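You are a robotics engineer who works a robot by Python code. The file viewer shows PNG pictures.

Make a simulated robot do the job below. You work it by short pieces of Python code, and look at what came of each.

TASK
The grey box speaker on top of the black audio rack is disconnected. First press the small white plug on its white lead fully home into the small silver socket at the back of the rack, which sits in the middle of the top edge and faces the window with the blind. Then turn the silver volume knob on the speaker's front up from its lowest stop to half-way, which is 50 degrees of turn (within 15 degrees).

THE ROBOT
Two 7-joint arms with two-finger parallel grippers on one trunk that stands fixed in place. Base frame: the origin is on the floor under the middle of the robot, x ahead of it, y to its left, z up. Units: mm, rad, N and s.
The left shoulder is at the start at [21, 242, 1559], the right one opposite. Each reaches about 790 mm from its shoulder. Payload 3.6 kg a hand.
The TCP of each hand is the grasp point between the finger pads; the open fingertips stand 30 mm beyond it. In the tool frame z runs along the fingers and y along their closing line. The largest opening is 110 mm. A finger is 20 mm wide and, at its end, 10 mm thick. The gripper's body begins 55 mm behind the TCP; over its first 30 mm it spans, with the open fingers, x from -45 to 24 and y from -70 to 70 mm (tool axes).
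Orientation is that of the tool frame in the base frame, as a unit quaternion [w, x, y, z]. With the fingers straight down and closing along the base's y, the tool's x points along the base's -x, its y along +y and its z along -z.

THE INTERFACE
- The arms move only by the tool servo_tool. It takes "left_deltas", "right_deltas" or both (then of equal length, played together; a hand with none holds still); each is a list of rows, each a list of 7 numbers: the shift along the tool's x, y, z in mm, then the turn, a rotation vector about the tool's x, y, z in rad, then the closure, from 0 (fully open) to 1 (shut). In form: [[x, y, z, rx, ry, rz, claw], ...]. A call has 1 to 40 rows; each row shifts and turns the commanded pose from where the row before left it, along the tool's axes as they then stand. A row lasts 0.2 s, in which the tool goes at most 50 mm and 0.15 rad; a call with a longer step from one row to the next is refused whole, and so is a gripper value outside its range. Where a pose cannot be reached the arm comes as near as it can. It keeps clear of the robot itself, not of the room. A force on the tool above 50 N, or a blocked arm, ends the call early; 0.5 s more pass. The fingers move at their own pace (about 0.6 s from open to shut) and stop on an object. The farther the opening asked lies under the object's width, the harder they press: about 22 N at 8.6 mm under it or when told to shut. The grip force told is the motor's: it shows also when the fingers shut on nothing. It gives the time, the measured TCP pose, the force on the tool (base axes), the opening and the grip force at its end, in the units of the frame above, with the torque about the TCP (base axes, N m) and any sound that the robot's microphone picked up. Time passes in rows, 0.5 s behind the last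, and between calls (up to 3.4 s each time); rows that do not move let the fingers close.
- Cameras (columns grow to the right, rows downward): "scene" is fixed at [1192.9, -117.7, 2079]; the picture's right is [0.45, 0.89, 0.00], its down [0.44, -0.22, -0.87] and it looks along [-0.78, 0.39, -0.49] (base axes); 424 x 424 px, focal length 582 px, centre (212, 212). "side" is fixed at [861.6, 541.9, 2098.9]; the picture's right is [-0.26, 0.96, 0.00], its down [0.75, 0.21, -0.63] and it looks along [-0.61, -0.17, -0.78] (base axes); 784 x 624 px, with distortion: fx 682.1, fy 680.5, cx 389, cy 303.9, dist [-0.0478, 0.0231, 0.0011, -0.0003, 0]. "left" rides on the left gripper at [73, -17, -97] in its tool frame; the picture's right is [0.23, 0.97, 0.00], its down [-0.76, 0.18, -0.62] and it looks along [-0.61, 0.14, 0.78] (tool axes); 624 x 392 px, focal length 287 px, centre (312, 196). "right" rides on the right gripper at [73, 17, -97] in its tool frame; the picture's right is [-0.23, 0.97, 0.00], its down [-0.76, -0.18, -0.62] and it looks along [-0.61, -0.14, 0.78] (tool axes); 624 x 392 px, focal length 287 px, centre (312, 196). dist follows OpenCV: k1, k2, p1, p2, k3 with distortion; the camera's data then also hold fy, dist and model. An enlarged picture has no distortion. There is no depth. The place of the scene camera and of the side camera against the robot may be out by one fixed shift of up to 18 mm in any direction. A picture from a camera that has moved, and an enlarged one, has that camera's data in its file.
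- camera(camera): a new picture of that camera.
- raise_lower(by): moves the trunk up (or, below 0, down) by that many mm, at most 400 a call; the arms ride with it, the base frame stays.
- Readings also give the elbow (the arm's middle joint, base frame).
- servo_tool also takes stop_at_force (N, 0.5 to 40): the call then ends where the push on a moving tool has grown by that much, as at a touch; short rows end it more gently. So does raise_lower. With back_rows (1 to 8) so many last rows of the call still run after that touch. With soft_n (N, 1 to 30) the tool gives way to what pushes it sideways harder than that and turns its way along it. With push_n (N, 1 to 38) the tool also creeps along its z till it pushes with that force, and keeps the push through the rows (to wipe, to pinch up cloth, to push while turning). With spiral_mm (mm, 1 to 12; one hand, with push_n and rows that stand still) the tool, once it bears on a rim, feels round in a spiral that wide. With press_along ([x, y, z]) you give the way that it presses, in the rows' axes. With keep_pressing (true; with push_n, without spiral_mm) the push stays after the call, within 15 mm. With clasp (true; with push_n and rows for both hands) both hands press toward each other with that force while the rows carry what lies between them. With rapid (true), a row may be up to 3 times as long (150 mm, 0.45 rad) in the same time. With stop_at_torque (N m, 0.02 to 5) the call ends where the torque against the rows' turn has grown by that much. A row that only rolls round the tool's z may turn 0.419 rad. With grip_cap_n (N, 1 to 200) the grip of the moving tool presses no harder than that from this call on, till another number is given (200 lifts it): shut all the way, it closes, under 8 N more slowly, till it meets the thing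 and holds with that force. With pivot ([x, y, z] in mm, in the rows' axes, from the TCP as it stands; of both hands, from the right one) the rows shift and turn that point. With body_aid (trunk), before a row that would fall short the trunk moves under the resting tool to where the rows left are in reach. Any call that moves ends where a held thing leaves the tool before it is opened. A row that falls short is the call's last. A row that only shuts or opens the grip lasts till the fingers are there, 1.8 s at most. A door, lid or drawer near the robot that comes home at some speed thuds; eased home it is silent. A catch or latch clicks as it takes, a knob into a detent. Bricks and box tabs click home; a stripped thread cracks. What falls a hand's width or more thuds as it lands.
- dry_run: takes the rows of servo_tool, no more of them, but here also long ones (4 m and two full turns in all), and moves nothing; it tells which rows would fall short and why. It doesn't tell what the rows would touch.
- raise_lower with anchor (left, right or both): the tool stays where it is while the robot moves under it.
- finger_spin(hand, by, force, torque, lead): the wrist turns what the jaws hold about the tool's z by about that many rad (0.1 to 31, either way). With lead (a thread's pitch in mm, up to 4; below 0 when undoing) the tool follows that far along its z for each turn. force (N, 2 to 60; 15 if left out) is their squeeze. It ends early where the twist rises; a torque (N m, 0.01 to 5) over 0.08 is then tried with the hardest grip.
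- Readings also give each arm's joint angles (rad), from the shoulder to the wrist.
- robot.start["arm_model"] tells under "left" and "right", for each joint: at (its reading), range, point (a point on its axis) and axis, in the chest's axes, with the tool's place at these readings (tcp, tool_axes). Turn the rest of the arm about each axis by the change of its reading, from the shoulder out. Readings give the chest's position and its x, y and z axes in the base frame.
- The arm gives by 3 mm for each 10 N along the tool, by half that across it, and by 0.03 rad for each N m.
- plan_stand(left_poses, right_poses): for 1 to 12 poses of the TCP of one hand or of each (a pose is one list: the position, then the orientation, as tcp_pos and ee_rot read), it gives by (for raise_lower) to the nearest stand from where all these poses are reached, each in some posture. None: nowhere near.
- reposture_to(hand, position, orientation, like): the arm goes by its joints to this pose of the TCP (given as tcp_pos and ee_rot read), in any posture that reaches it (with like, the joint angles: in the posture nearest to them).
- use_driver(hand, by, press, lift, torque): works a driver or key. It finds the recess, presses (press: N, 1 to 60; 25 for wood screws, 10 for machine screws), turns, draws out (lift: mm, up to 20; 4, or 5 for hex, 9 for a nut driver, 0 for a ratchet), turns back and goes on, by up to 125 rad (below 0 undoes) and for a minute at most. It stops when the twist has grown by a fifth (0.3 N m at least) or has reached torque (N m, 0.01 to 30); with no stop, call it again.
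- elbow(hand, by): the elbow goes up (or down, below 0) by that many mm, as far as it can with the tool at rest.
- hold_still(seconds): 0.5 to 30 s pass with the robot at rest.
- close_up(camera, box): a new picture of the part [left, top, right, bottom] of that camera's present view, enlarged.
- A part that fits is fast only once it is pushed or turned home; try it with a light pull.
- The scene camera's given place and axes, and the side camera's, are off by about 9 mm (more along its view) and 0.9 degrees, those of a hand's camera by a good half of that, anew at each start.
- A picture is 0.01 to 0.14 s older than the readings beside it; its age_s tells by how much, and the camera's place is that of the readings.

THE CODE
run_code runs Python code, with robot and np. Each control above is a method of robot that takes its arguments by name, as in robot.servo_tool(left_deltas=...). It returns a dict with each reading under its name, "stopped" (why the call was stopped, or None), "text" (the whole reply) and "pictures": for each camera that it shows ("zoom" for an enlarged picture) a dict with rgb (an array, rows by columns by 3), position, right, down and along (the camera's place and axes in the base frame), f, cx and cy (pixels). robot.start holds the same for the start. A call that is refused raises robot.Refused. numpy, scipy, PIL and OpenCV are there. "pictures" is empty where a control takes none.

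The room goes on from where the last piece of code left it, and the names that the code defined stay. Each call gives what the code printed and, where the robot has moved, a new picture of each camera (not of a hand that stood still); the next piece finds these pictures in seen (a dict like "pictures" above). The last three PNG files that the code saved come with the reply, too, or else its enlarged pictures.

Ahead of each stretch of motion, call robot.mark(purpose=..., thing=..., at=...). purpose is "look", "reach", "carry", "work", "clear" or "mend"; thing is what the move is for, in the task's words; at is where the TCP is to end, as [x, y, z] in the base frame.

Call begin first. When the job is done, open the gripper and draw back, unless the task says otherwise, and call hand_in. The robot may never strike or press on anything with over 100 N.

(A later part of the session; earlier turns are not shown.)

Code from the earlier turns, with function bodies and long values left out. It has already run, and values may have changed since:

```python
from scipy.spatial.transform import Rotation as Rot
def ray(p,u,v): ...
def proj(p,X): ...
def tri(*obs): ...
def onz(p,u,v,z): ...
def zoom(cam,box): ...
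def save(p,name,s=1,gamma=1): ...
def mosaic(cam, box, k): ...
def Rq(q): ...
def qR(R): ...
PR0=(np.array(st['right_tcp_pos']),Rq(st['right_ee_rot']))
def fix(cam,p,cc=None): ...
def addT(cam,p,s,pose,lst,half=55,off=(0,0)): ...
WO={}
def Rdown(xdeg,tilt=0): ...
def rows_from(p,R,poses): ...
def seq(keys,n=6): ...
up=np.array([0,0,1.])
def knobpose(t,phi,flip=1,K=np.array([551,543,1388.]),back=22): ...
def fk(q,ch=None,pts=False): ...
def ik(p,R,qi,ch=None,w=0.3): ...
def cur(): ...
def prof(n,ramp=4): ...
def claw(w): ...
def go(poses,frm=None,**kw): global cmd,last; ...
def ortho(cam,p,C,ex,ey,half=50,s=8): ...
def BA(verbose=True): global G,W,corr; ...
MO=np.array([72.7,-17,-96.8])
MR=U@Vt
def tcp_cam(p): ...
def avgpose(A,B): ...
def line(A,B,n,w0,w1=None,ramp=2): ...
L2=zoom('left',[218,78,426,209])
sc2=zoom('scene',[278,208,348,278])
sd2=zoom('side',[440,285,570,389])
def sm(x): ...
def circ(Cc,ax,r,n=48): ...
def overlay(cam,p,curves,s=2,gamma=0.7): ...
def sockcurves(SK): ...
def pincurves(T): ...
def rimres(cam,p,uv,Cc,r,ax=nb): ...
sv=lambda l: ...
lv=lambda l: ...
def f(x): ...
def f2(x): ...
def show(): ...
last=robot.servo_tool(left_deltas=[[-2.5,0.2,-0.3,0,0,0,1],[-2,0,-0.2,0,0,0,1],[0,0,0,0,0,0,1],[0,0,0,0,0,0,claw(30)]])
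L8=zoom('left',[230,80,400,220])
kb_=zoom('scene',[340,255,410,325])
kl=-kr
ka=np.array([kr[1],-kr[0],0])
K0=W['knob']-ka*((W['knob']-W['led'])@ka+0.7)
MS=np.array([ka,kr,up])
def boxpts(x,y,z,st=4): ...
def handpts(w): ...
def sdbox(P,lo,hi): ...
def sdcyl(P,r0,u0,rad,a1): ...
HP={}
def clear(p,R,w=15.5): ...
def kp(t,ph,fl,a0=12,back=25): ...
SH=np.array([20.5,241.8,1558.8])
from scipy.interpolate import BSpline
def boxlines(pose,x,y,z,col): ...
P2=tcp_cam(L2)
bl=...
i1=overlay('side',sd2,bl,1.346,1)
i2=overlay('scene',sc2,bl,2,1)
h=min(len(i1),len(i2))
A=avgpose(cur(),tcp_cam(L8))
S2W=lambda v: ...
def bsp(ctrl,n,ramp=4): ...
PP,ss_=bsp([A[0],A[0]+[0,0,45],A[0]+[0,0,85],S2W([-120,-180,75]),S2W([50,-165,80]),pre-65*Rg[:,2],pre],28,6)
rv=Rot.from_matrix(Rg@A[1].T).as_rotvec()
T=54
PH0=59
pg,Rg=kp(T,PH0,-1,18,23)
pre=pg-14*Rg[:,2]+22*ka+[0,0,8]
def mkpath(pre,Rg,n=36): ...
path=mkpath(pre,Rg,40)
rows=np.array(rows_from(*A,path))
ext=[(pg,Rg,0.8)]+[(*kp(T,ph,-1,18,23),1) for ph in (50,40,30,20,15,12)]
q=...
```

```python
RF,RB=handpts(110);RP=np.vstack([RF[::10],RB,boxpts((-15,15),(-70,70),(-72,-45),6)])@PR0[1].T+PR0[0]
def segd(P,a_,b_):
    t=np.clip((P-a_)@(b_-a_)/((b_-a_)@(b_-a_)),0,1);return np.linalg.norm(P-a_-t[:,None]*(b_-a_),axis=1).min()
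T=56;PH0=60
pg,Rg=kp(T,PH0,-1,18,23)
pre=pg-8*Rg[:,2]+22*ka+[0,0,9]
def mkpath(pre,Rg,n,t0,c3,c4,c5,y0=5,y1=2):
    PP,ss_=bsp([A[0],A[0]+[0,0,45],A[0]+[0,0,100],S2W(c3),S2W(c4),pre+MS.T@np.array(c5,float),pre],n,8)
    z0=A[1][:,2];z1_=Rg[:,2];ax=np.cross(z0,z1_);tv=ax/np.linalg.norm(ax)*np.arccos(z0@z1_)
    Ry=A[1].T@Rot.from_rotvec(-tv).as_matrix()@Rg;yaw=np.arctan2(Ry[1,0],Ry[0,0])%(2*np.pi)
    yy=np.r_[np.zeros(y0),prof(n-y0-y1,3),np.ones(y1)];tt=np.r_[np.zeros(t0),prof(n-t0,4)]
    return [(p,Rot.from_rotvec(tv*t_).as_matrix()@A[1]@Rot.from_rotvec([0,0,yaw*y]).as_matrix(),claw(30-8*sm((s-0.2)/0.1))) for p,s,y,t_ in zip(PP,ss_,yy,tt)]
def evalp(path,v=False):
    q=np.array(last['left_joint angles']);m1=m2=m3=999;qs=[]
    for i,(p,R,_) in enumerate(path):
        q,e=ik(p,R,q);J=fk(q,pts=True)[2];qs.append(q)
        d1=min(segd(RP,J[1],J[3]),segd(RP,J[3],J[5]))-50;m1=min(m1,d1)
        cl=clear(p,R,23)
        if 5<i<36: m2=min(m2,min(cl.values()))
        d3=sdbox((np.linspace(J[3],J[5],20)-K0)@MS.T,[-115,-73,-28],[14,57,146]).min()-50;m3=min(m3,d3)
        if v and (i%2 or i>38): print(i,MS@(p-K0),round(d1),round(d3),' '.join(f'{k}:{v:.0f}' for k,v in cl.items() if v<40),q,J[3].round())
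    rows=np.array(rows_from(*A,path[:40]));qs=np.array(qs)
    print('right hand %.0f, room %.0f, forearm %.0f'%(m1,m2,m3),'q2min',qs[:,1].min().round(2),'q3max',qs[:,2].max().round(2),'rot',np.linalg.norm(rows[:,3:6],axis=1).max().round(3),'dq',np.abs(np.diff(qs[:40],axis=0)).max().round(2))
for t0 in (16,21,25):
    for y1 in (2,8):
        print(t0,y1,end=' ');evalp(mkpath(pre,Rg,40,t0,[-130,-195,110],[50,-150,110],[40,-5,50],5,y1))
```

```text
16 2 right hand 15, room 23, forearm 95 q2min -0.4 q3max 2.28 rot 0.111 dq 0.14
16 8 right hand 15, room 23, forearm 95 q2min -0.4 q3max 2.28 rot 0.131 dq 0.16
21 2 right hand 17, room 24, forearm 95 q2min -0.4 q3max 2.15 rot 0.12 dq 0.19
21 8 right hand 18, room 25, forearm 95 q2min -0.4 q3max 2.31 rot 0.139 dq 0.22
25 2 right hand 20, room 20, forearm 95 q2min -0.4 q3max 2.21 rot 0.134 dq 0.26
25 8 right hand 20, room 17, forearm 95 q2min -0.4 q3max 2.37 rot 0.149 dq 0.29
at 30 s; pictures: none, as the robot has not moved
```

```python
ext=[(pg,Rg,0.8)]+[(*kp(T,ph,-1,18,23),1) for ph in (50,40,30,20,15,11)]
evalp(mkpath(pre,Rg,40,18,[-130,-195,110],[50,-150,110],[40,-5,50],5,4)+ext,True)
for c3,c4,c5 in (([-130,-215,130],[50,-175,140],[45,-10,70]),([-130,-170,150],[60,-150,170],[40,5,80]),([-130,-230,90],[40,-200,90],[45,-35,35])):
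  for t0,y1 in ((10,2),(16,2),(16,10)):
    print(c3,t0,y1,end=' ');evalp(mkpath(pre,Rg,40,t0,c3,c4,c5,5,y1))
el=np.array(last['left_elbow']);q=fix('side',seen['side']);print(proj(q,el),(el-q['position'])@q['along']/q['f'])
```

```text
1 [-259.215 -139.885   -2.413] 230 97 ftop:-4 [1.819 0.461 1.741 1.213 0.757 1.666 0.226] [ 280.  406. 1619.]
3 [-259.016 -139.971   15.709] 229 104 ftop:14 [1.855 0.456 1.715 1.208 0.716 1.699 0.219] [ 278.  405. 1629.]
5 [-257.065 -140.803   41.487] 228 116 ftop:40 [1.913 0.445 1.685 1.203 0.652 1.737 0.177] [ 275.  402. 1646.]
7 [-246.799 -145.181   69.548] 223 131  [2.001 0.405 1.682 1.232 0.565 1.742 0.026] [ 272.  391. 1670.]
9 [-223.257 -155.086   87.771] 210 138  [ 2.078  0.319  1.705  1.328  0.507  1.705 -0.151] [ 273.  367. 1694.]
11 [-194.776 -165.307   97.107] 194 136  [ 2.139  0.224  1.745  1.432  0.473  1.651 -0.311] [ 274.  339. 1714.]
13 [-164.535 -173.143  102.467] 177 134  [ 2.189  0.137  1.796  1.518  0.448  1.599 -0.454] [ 273.  312. 1730.]
15 [-133.326 -177.636  105.708] 160 133  [ 2.232  0.06   1.856  1.578  0.428  1.554 -0.583] [ 270.  288. 1742.]
17 [-101.696 -178.143  107.69 ] 146 134  [ 2.268 -0.003  1.923  1.61   0.408  1.52  -0.699] [ 266.  268. 1751.]
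19 [ -70.215 -174.572  108.61 ] 126 138  [ 2.29  -0.087  1.982  1.654  0.437  1.433 -0.801] [ 264.  241. 1756.]
21 [ -39.45  -166.959  108.326] 100 140  [ 2.296 -0.188  2.034  1.702  0.502  1.298 -0.89 ] [ 262.  209. 1755.]
23 [ -10.096 -155.143  106.644] 73 139  [ 2.286 -0.282  2.081  1.723  0.561  1.158 -0.965] [ 262.  179. 1749.]
25 [  16.922 -138.933  103.351] 48 137  [ 2.256 -0.355  2.12   1.709  0.594  1.029 -1.029] [ 263.  157. 1737.]
27 [  40.456 -118.356   98.278] 28 137 fbox:26 fdrv:36 [ 2.209 -0.401  2.15   1.662  0.588  0.906 -1.071] [ 268.  142. 1722.]
29 [ 59.632 -94.257  90.901] 22 137 fbox:28 fdrv:25 [ 2.179 -0.401  2.221  1.589  0.469  0.762 -1.03 ] [ 274.  141. 1713.]
31 [ 73.272 -68.041  79.641] 16 134 fbox:38 fdrv:29 [ 2.096 -0.401  2.228  1.5    0.351  0.665 -1.01 ] [ 286.  141. 1691.]
33 [ 77.821 -43.425  62.637] 16 129 fdrv:36 [ 1.978 -0.401  2.183  1.418  0.261  0.583 -1.007] [ 299.  142. 1660.]
35 [ 71.513 -28.347  42.946] 18 125 ftop:35 fdrv:31 fslv:32 [ 1.875 -0.401  2.147  1.388  0.118  0.477 -0.865] [ 308.  142. 1632.]
37 [ 62.266 -23.243  28.296] 20 123 ftop:22 fbox:32 fdrv:22 fslv:24 btop:28 [ 1.813 -0.401  2.149  1.396 -0.172  0.396 -0.504] [ 312.  142. 1614.]
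39 [ 57.335 -22.257  21.85 ] 21 122 ftop:16 fbox:27 fdrv:18 fslv:21 btop:17 [ 1.785 -0.401  2.154  1.403 -0.376  0.376 -0.276] [ 314.  142. 1605.]
40 [ 30.861 -16.513   9.534] 35 97 ftop:4 fbox:6 fdrv:6 fslv:5 btop:5 bbox:23 bdrv:21 [ 1.746 -0.361  2.124  1.417 -0.363  0.297 -0.237] [ 319.  155. 1596.]
41 [ 30.861 -14.607  12.257] 65 88 ftop:5 fbox:6 fdrv:6 fslv:2 btop:18 bbox:19 bdrv:11 [ 1.885 -0.242  2.31   1.339 -0.42   0.45  -0.523] [ 319.  188. 1635.]
42 [ 30.861 -12.257  14.607] 97 80 ftop:6 fbox:6 fdrv:6 fslv:1 btop:31 bbox:19 bdrv:10 [ 1.955 -0.122  2.442  1.219 -0.456  0.658 -0.815] [ 318.  222. 1654.]
43 [30.861 -9.534 16.513] 126 74 ftop:8 fbox:6 fdrv:8 fslv:4 bbox:19 bdrv:10 [ 1.96  -0.016  2.525  1.049 -0.483  0.911 -1.103] [ 318.  254. 1655.]
44 [30.861 -6.522 17.918] 149 74 ftop:10 fbox:6 fdrv:10 fslv:9 bbox:19 bdrv:10 [ 1.9    0.081  2.566  0.804 -0.514  1.222 -1.395] [ 321.  283. 1635.]
45 [30.861 -4.935 18.418] 162 71 ftop:12 fbox:6 fdrv:11 fslv:11 bbox:19 bdrv:10 [ 1.834  0.133  2.566  0.621 -0.535  1.421 -1.558] [ 323.  299. 1614.]
46 [30.861 -3.638 18.718] 179 65 ftop:13 fbox:6 fdrv:12 fslv:13 bbox:19 bdrv:10 [ 1.73   0.201  2.553  0.362 -0.573  1.662 -1.727] [ 323.  320. 1582.]
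right hand 15, room 23, forearm 65 q2min -0.4 q3max 2.57 rot 0.119 dq 0.18
[-130, -215, 130] 10 2 right hand 17, room 29, forearm 95 q2min -0.4 q3max 2.4 rot 0.105 dq 0.14
[-130, -215, 130] 16 2 right hand 16, room 29, forearm 95 q2min -0.4 q3max 2.3 rot 0.111 dq 0.13
[-130, -215, 130] 16 10 right hand 15, room 31, forearm 95 q2min -0.4 q3max 2.3 rot 0.141 dq 0.17
[-130, -170, 150] 10 2 right hand 19, room 24, forearm 95 q2min -0.4 q3max 2.28 rot 0.105 dq 0.14
[-130, -170, 150] 16 2 right hand 18, room 25, forearm 95 q2min -0.4 q3max 2.15 rot 0.111 dq 0.17
[-130, -170, 150] 16 10 right hand 19, room 25, forearm 95 q2min -0.4 q3max 2.27 rot 0.141 dq 0.2
[-130, -230, 90] 10 2 right hand 14, room 29, forearm 95 q2min -0.4 q3max 2.51 rot 0.105 dq 0.17
[-130, -230, 90] 16 2 right hand 13, room 29, forearm 95 q2min -0.4 q3max 2.43 rot 0.111 dq 0.14
[-130, -230, 90] 16 10 right hand 13, room 29, forearm 95 q2min -0.4 q3max 2.43 rot 0.141 dq 0.13
[401.623 167.356] 1.1283063999089993
at 30 s; pictures: none, as the robot has not moved
```

```python
pre=pg-9*Rg[:,2]+24*ka+[0,0,11]
path=mkpath(pre,Rg,40,11,[-130,-215,105],[50,-185,105],[45,-20,48],5,3)
evalp(path)
r=robot.dry_run(left_deltas=rows_from(*A,path));print(r['text'])
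r2=robot.dry_run(left_deltas=rows_from(*A,path[1::2]+ext));print(r2['text'])
if 'every row is in reach' in r['text'] and 'every row is in reach' in r2['text']:
    robot.mark(purpose='reach',thing='silver volume knob',at=[float(v) for v in pg])
    go(path,frm=A)
    P9=cur();L9=zoom('left',[156,40,468,236]);save(L9,'L9.png',2,gamma=0.7);P9a=avgpose(P9,tcp_cam(L9));print(P9a)
    sd9=zoom('side',[385,430,515,534]);save(sd9,'sd9.png',1.5,gamma=0.7)
    sc9=zoom('scene',[325,245,415,335]);save(sc9,'sc9.png',2,gamma=0.7)
```

```text
right hand 15, room 34, forearm 95 q2min -0.4 q3max 2.46 rot 0.109 dq 0.17
every row is in reach
every row is in reach
clock: 38.7
left_tcp_pos: [562.9, 486.7, 1412.3]
left_ee_rot: [-0.542, 0.797, -0.266, 0.009]
left_force: [-0.9, -0.2, 0.3]
left_ft_torque: [0.02, -0.03, 0.0]
left_width: 21.1
left_finger_force: 0.0
left_joint angles: [1.791, -0.412, 2.152, 1.41, -0.37, 0.379, -0.278]
left_elbow: [312.8, 139.1, 1605.9]
left joints allow a turn about the tool's z of: [3.142, -3.316]
trunk travel left (down, up): [-672.0, 91.0]
chest position: [1.3, 0.5, 1558.4]
err [ 0.884 -0.438 -0.695] [ 0.021 -0.381  0.111]
(array([ 562.958,  486.618, 1412.416]), array([[ 0.858, -0.414,  0.303],
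       [-0.435, -0.271,  0.859],
       [-0.274, -0.869, -0.413]]))
at 39 s; pictures: scene, left, side, L9.png, sd9.png, sc9.png
```

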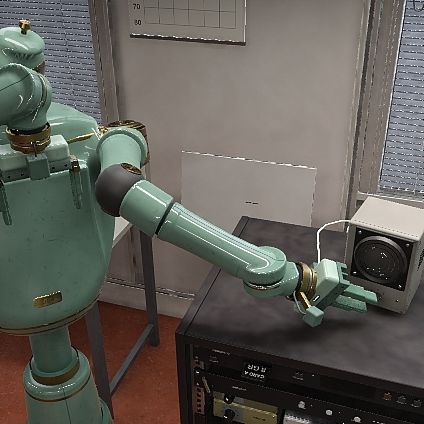

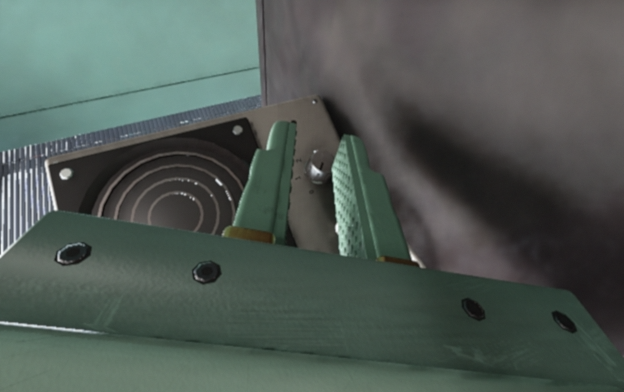

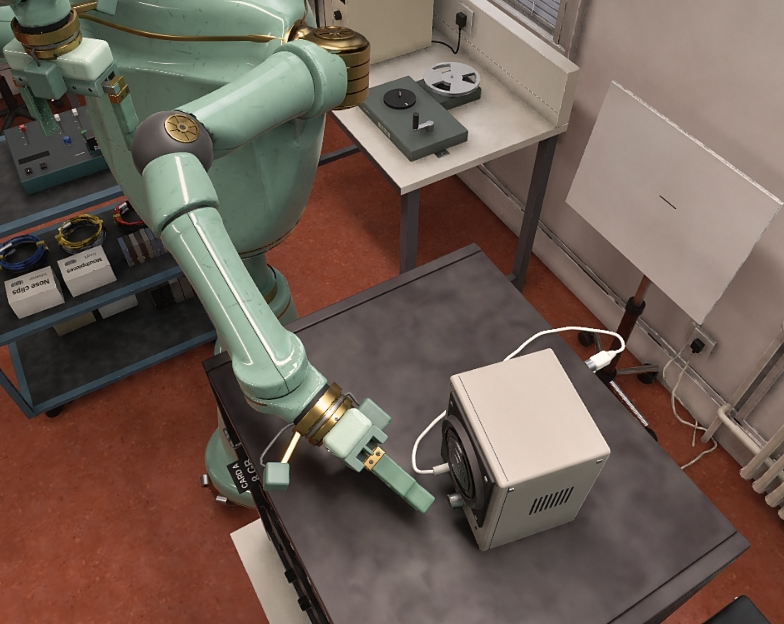

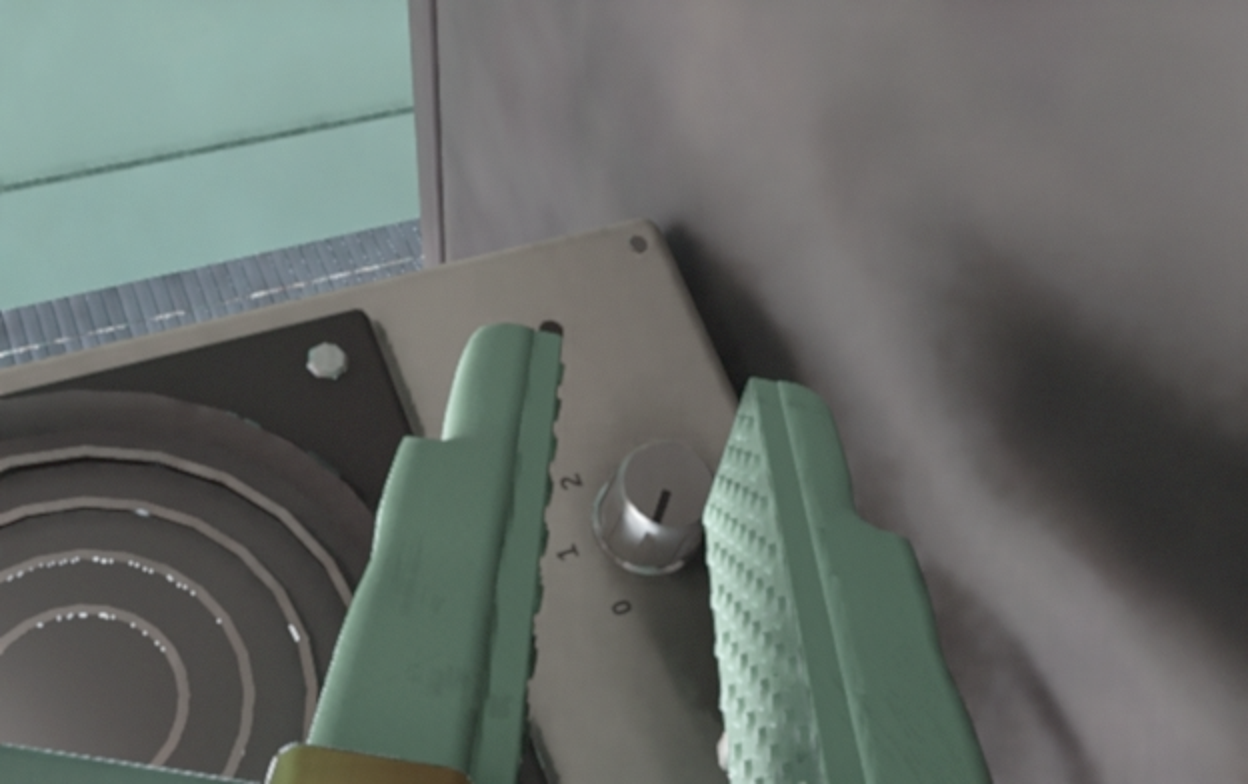

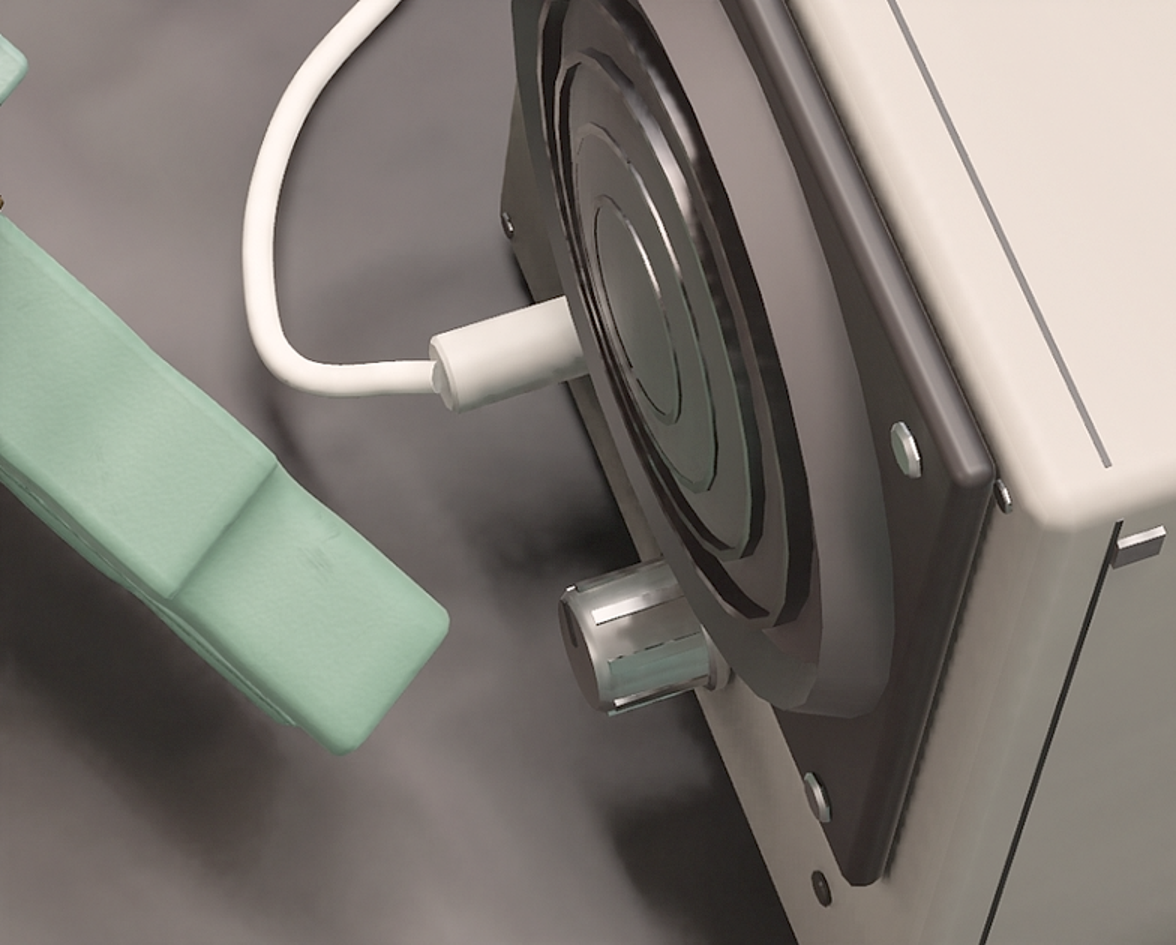

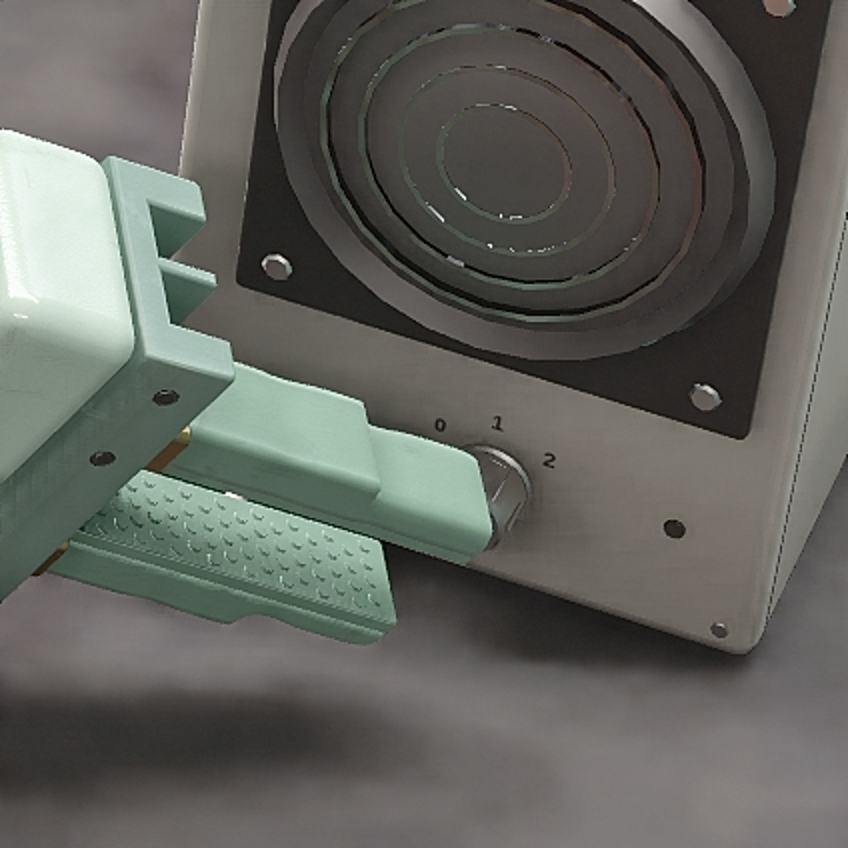

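```python
def repose(p,P):
    q=dict(p);R=P[1]@MR;q['position']=P[0]+P[1]@MO;q['right'],q['down'],q['along']=R.T;return q
L9r=repose(L9,P9a)
addT('scene',sc9,2,P9a,[(('t',0,-1),165,397),(('t',1,-1),102,458),(('f',1,1),382,630),(('f',-1,1),397,618)],half=10.6) if False else None
addT('scene',sc9,2,P9a,[(('t',0,-1),165,397),(('t',1,-1),102,458),(('f',1,1),397,620),(('f',1,-1),468,564)],half=10.6)
addT('left',L9r,2,P9a,[(('f',1,-1),561,334),(('f',1,1),750,378),(('f',-1,1),702,515)],half=10.6)
WO['bscrew'].append(('left',L9r,326/2,361/2));WO['lrs'].append(('left',L9r,638/2,244/2));WO['markend'].append(('left',L9r,667/2,491/2));WO['knob'].append(('left',L9r,668.5/2,484/2))
WO['one']=[('scene',kb_,687/3,634/3),('left',L9r,568/2,552/2)]
WO['zero']=[('scene',kb_,576/3,638/3),('left',L9r,621/2,607/2)]
WO['two']=[('scene',kb_,787/3,706/3),('left',L9r,571/2,481/2)]
K0old=K0.copy()
BA()
kr=W['lrs']-W['lls'];kr[2]=0;kr/=np.linalg.norm(kr);kl=-kr;ka=np.array([kr[1],-kr[0],0]);print(np.degrees(np.arctan2(ka[1],ka[0])))
K0=W['knob']-ka*((W['knob']-W['lrs'])@ka+0.6);MS=np.array([ka,kr,up]);print(K0,MS@(K0-K0old))
for n in ['knob','markend','sleeve','zero','one','two','lls','lrs']: print(n,MS@(W[n]-K0))
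kc=[(circ(K0+16*ka,ka,7.7),'red'),(circ(K0+2*ka,ka,8.8),'red')]
fb=boxlines(P9a,(-10,10),(10.6,20.6),(4,30),'blue')+boxlines(P9a,(-10,10),(-10.6,-20.6),(4,30),'blue')
save(overlay('left',L9r,kc+fb),'ov1.png');save(overlay('side',sd9,kc+fb,1.5),'ov2.png')
```

```text
scene [ 13.261  -4.096 -10.551] [-0.484 -0.951  0.552]
side [  2.      1.396 -15.85 ] [0.224 0.55  0.45 ]
left [-1.459  2.96   5.489] [ 0.099 -0.036 -0.1  ]
right [0. 0. 0.] [-0. -0.  0.]
G [  9.802  24.022  46.058  25.337 -64.219  29.999   0.892] cost 24.2546450727501
rgroove [ 139.882  502.983 1358.692] [0.565 0.433 0.853]
fgroove [ 450.159  192.393 1358.915] [0.836 0.671 0.907]
pin [ 304.805  572.481 1367.528] [0.417 0.312 0.93 ]
tail [ 339.433  537.04  1367.958] [0.383 0.299 0.912]
bscrew [ 585.058  565.903 1427.798] [0.38  0.644 0.378]
led [ 580.334  569.453 1390.494] [0.819 0.712 1.247]
lrs [ 590.407  576.035 1369.702] [0.355 0.642 0.437]
lls [ 494.363  514.322 1369.702] [0.677 0.584 0.609]
knob [ 558.369  535.67  1388.551] [0.415 0.64  0.429]
pin4 [ 292.471  692.035 1378.656] [0.557 0.524 0.94 ]
sock [ 301.719  682.613 1349.5  ] [0.653 0.581 1.041]
markend [ 557.653  534.941 1389.278] [0.413 0.637 0.426]
sleeve [ 525.934  511.642 1387.638] [0.866 0.632 1.219]
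cone [ 554.146  535.29  1473.915] [0.933 0.683 1.203]
one [ 549.004  549.652 1402.069] [0.609 1.299 0.543]
zero [ 539.723  543.409 1397.481] [0.714 1.371 0.607]
two [ 558.407  555.626 1397.187] [0.528 1.25  0.545]
  res ('side', ('f', 1, 1)) [-1.598  0.388]
  res ('side', ('s', 0, -1)) [ 1.523 -0.481]
  res ('side', ('s', 1, 1)) [ 2.246 -0.911]
  res ('side', ('s', 0, 1)) [ 2.274 -0.691]
  res ('left', ('f', -1, 1)) [ 1.987 -0.285]
-57.27722814428313
[ 549.049  550.174 1388.551] [-0.145  0.197 -0.18 ]
knob [17.24 -0.    0.  ]
markend [17.466 -0.997  0.727]
sleeve [ 19.922 -40.276  -0.913]
zero [  0.649 -11.503   8.93 ]
one [ 0.415 -0.32  13.518]
two [ 0.472 10.819  8.636]
lls [  0.6   -65.388 -18.849]
lrs [  0.6    48.774 -18.849]
at 39 s; pictures: ov1.png, ov2.png
```

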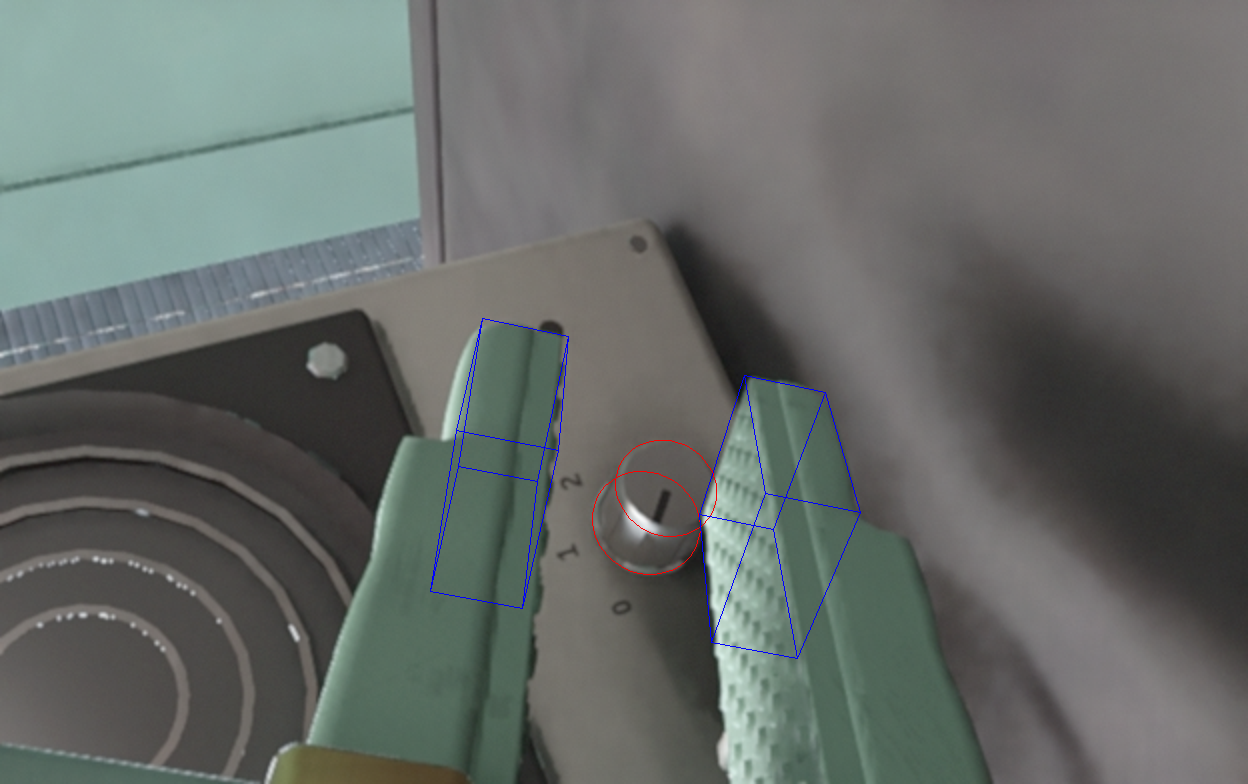

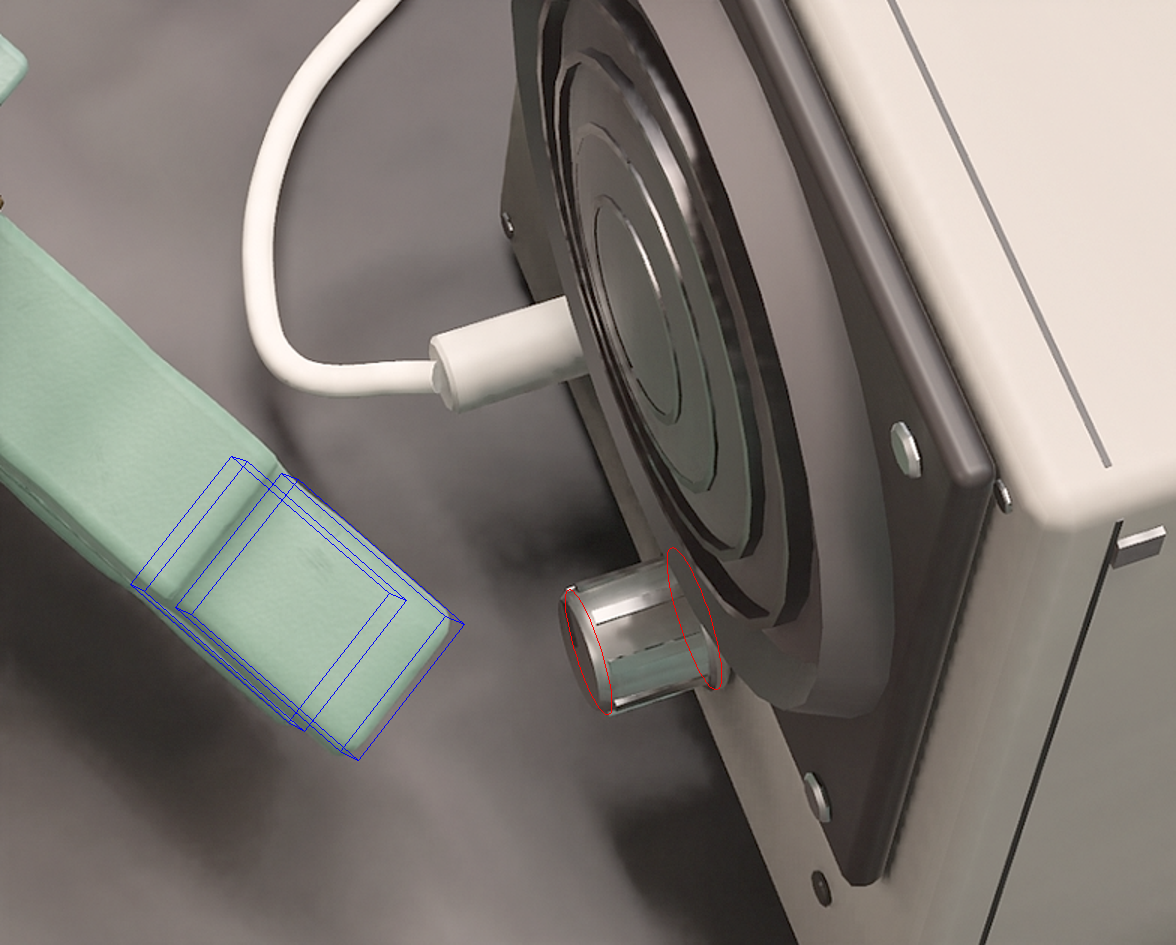

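```python
A9=(P9a[0]*0.6+cmd[0]*0.4,P9a[1])
T=56;PH0=60;A0=17.5
pg,Rg=kp(T,PH0,-1,A0,23)
PP,ss_=bsp([A9[0],pg+21*ka-5*Rg[:,2]+[0,0,1],pg+16*ka-3*Rg[:,2],pg],10,2)
rv=Rot.from_matrix(Rg@A9[1].T).as_rotvec()
path=[(p,Rot.from_rotvec(rv*s).as_matrix()@A9[1],claw(22)) for p,s in zip(PP,ss_)]
for p,R,_ in path:
    Q=((HP[22][0]@R.T+p)-K0)@MS.T
    print(MS@(p-K0),'knob %.1f'%sdcyl(Q,0,0,8,17).min(),' '.join(f'{k}:{v:.0f}' for k,v in clear(p,R,22).items() if v<12))
robot.mark(purpose='reach',thing='silver volume knob',at=[float(v) for v in pg])
go(path,frm=A9,stop_at_force=4);print(last['stopped'])
def look(tag=''):
    global Pk,Lk,sdk,sck
    Lk=zoom('left',[234,110,390,208]);Pk=avgpose(cur(),tcp_cam(Lk));Lk=repose(Lk,Pk)
    sdk=zoom('side',[385,430,515,534]);sck=zoom('scene',[325,245,415,335])
    print('knob axis pt in tool',Pk[1].T@(K0+A0*ka-Pk[0]))
    save(overlay('left',Lk,kc),'Lk.png');save(overlay('side',sdk,kc,1.3),'sdk.png');save(overlay('scene',sck,kc,2),'sck.png')
look()
```

```text
[ 59.583 -22.432  22.348] knob 17.9 
[ 57.612 -21.674  19.447] knob 15.8 
[ 54.917 -20.783  16.433] knob 13.0 ftop:12 btop:12
[ 51.683 -19.912  14.004] knob 9.9 ftop:9 btop:9
[ 48.001 -19.114  12.291] knob 6.5 ftop:7 btop:7
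[ 44.072 -18.411  11.183] knob 3.4 ftop:6 btop:6
[ 40.038 -17.788  10.473] knob 2.8 ftop:6 fslv:11 btop:6
[ 35.96  -17.223   9.994] knob 3.0 ftop:5 fbox:11 fdrv:11 fslv:9 btop:5
[ 32.413 -16.766   9.685] knob 3.0 ftop:5 fbox:7 fdrv:7 fslv:6 btop:5
[ 30.361 -16.513   9.534] knob 3.0 ftop:5 fbox:5 fdrv:6 fslv:4 btop:5
clock: 41.3
left_tcp_pos: [552.3, 516.4, 1400.2]
left_ee_rot: [-0.539, 0.798, -0.268, 0.005]
left_force: [0.6, -0.7, 0.4]
left_ft_torque: [-0.02, 0.04, 0.03]
left_width: 20.9
left_finger_force: 0.2
left_joint angles: [1.754, -0.358, 2.126, 1.417, -0.356, 0.3, -0.251]
left_elbow: [319.9, 159.1, 1595.2]
left joints allow a turn about the tool's z of: [3.316, -3.665]
trunk travel left (down, up): [-672.0, 91.0]
chest position: [1.5, 0.1, 1558.0]
err [0.731 0.696 2.115] [-0.191  0.201  0.21 ]
None
knob axis pt in tool [-0.051  1.376 22.933]
at 41 s; pictures: scene, left, side, Lk.png, sdk.png, sck.png
```

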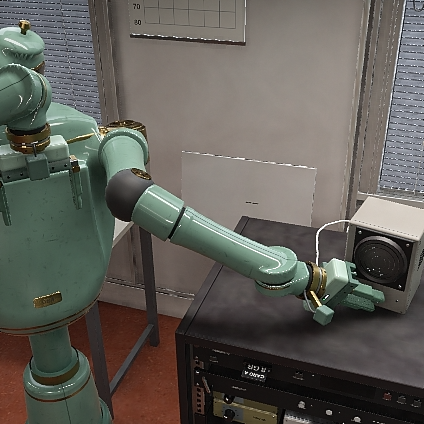

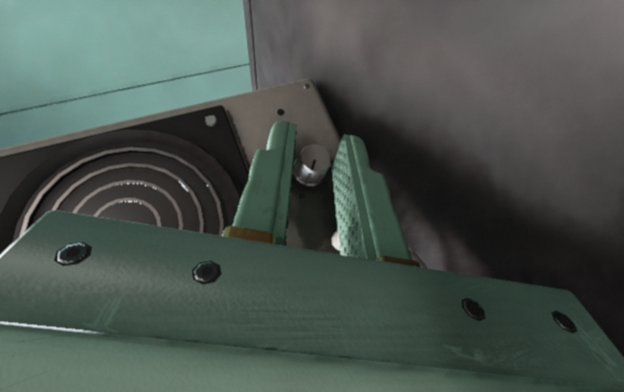

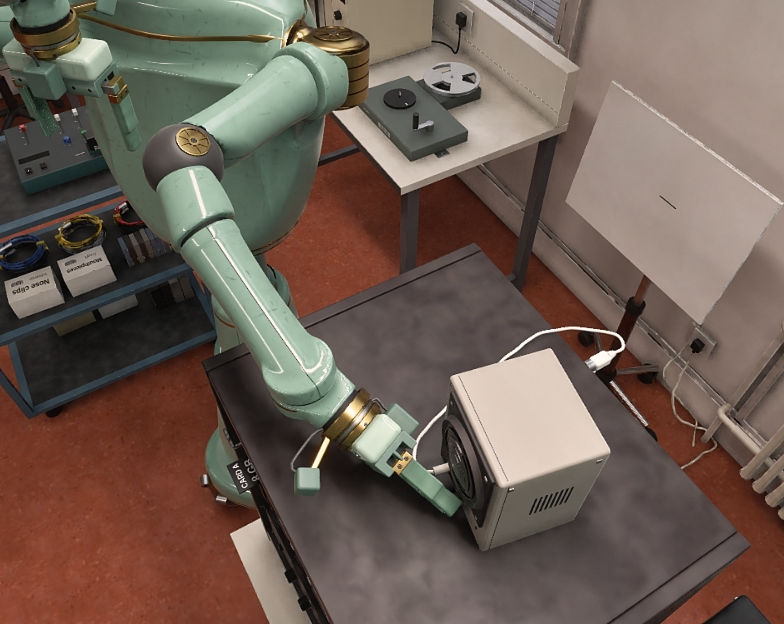

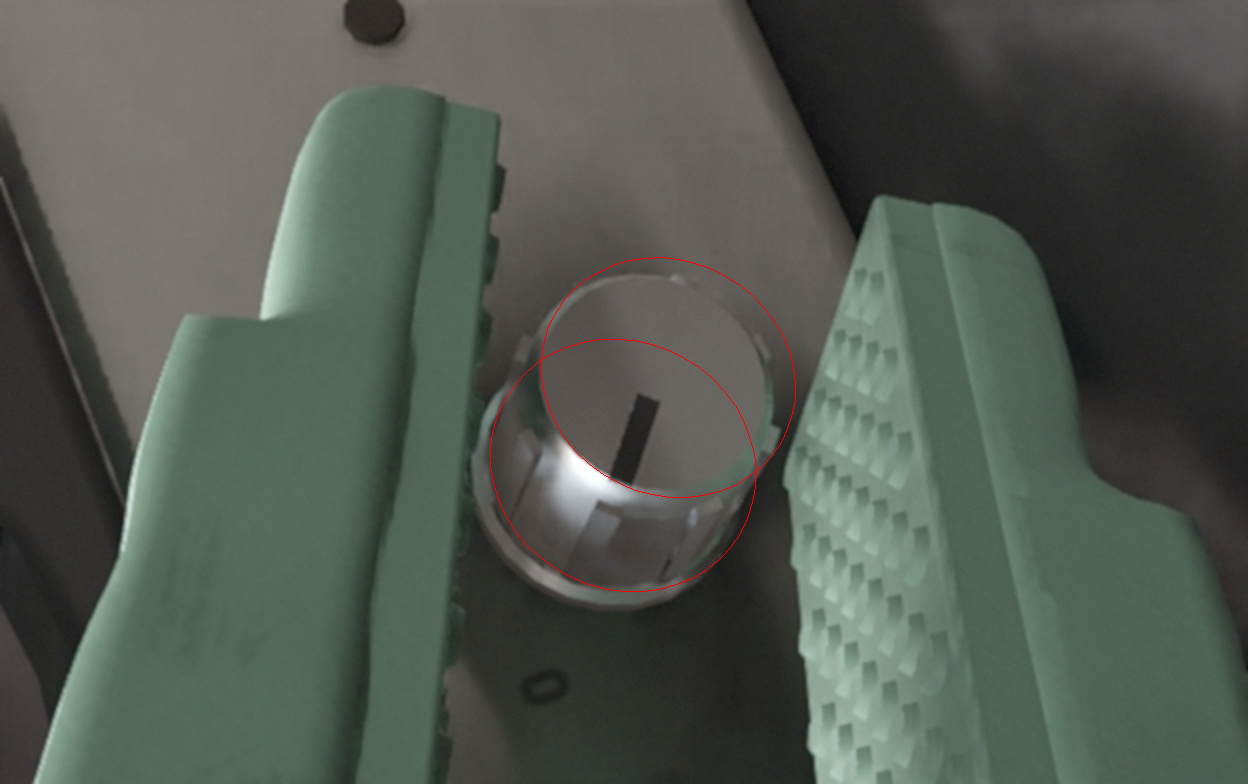

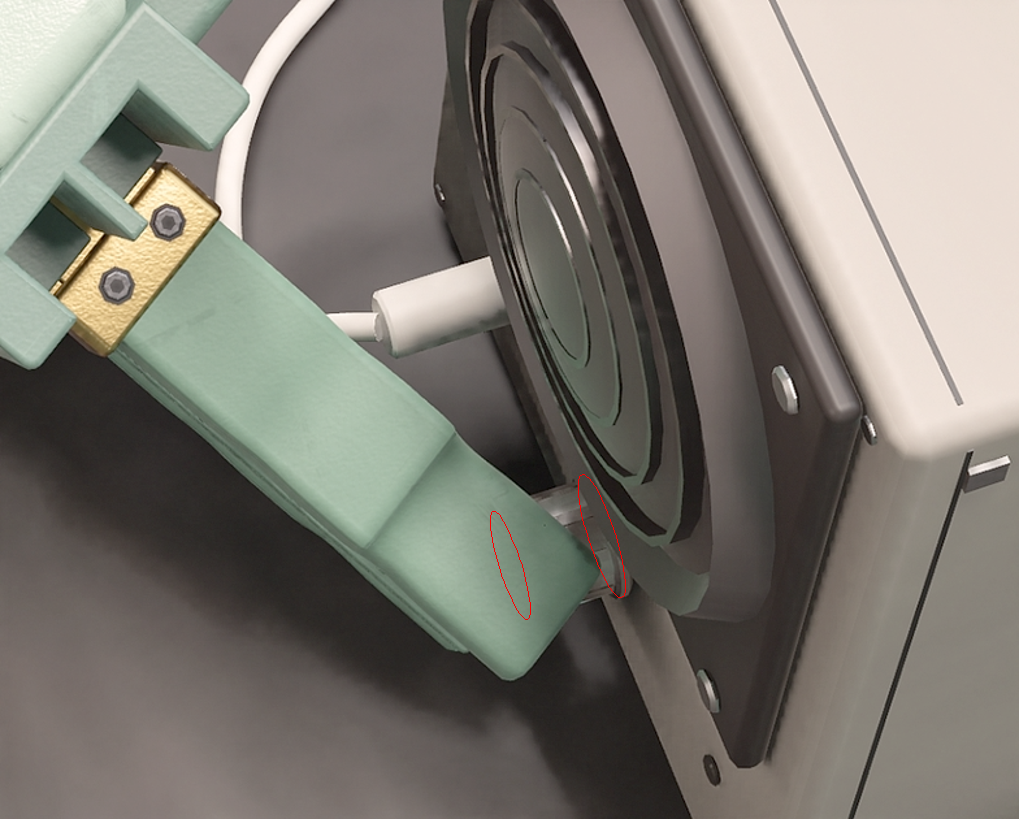

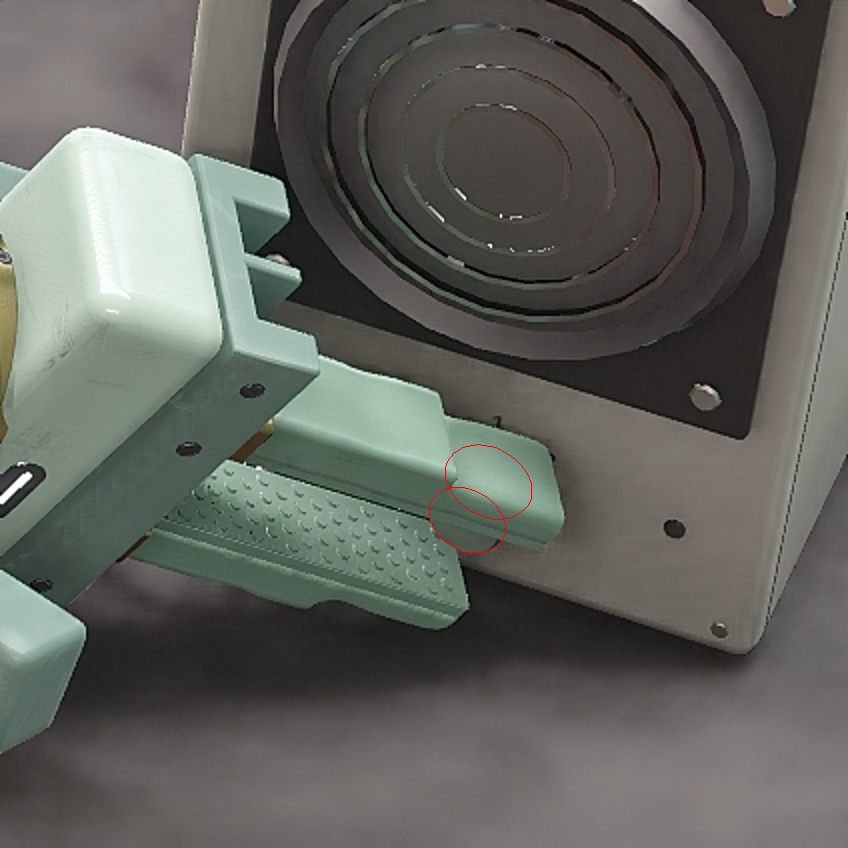

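```python
def onplane(cam,p,u,v,a_):
    o,d=ray(fix(cam,p),u,v);return o+d*((K0+a_*ka-o)@ka)/(d@ka)
def markang(cam,p,uv0,uv1):
    d=MS@(onplane(cam,p,*uv1,17.3)-onplane(cam,p,*uv0,17.3));return np.degrees(np.arctan2(d[1],d[2]))
print('mark now',markang('left',Lk,(648/2,398/2),(621/2,483/2)),markang('scene',kb_,(615/3,821/3),(581/3,784/3)))
kt=Pk[1].T@(onplane('left',Lk,653.5/2,381/2,17.3)-Pk[0]);print('knob face in tool',kt)
robot.mark(purpose='work',thing='silver volume knob',at=[float(v) for v in kp(T,11,-1,A0,23)[0]])
last=robot.servo_tool(left_deltas=[[0,float(np.clip(kt[1],-1,1)),0,0,0,0,claw(17)],[0,0,0,0,0,0,1],[0,0,0,0,0,0,1],[0,0,0,0,0,0,1]],grip_cap_n=16);show()
look()
```

```text
mark now -50.91255483856109 -50.803734368169
knob face in tool [-0.869  0.264 22.077]
clock: 42.6
left_tcp_pos: [551.5, 517.0, 1398.7]
left_ee_rot: [-0.539, 0.798, -0.269, 0.005]
left_force: [-1.7, -0.6, -0.1]
left_mean force: [-1.45, -0.7, -0.06]
left_ft_torque: [-0.04, 0.05, 0.03]
left_width: 15.4
left_finger_force: 14.1
left_joint angles: [1.758, -0.358, 2.129, 1.424, -0.356, 0.291, -0.251]
left_elbow: [319.5, 158.4, 1599.5]
left joints allow a turn about the tool's z of: [3.316, -3.665]
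knob axis pt in tool [ 1.097  0.584 22.36 ]
at 43 s; pictures: scene, left, side, Lk.png, sdk.png, sck.png
```

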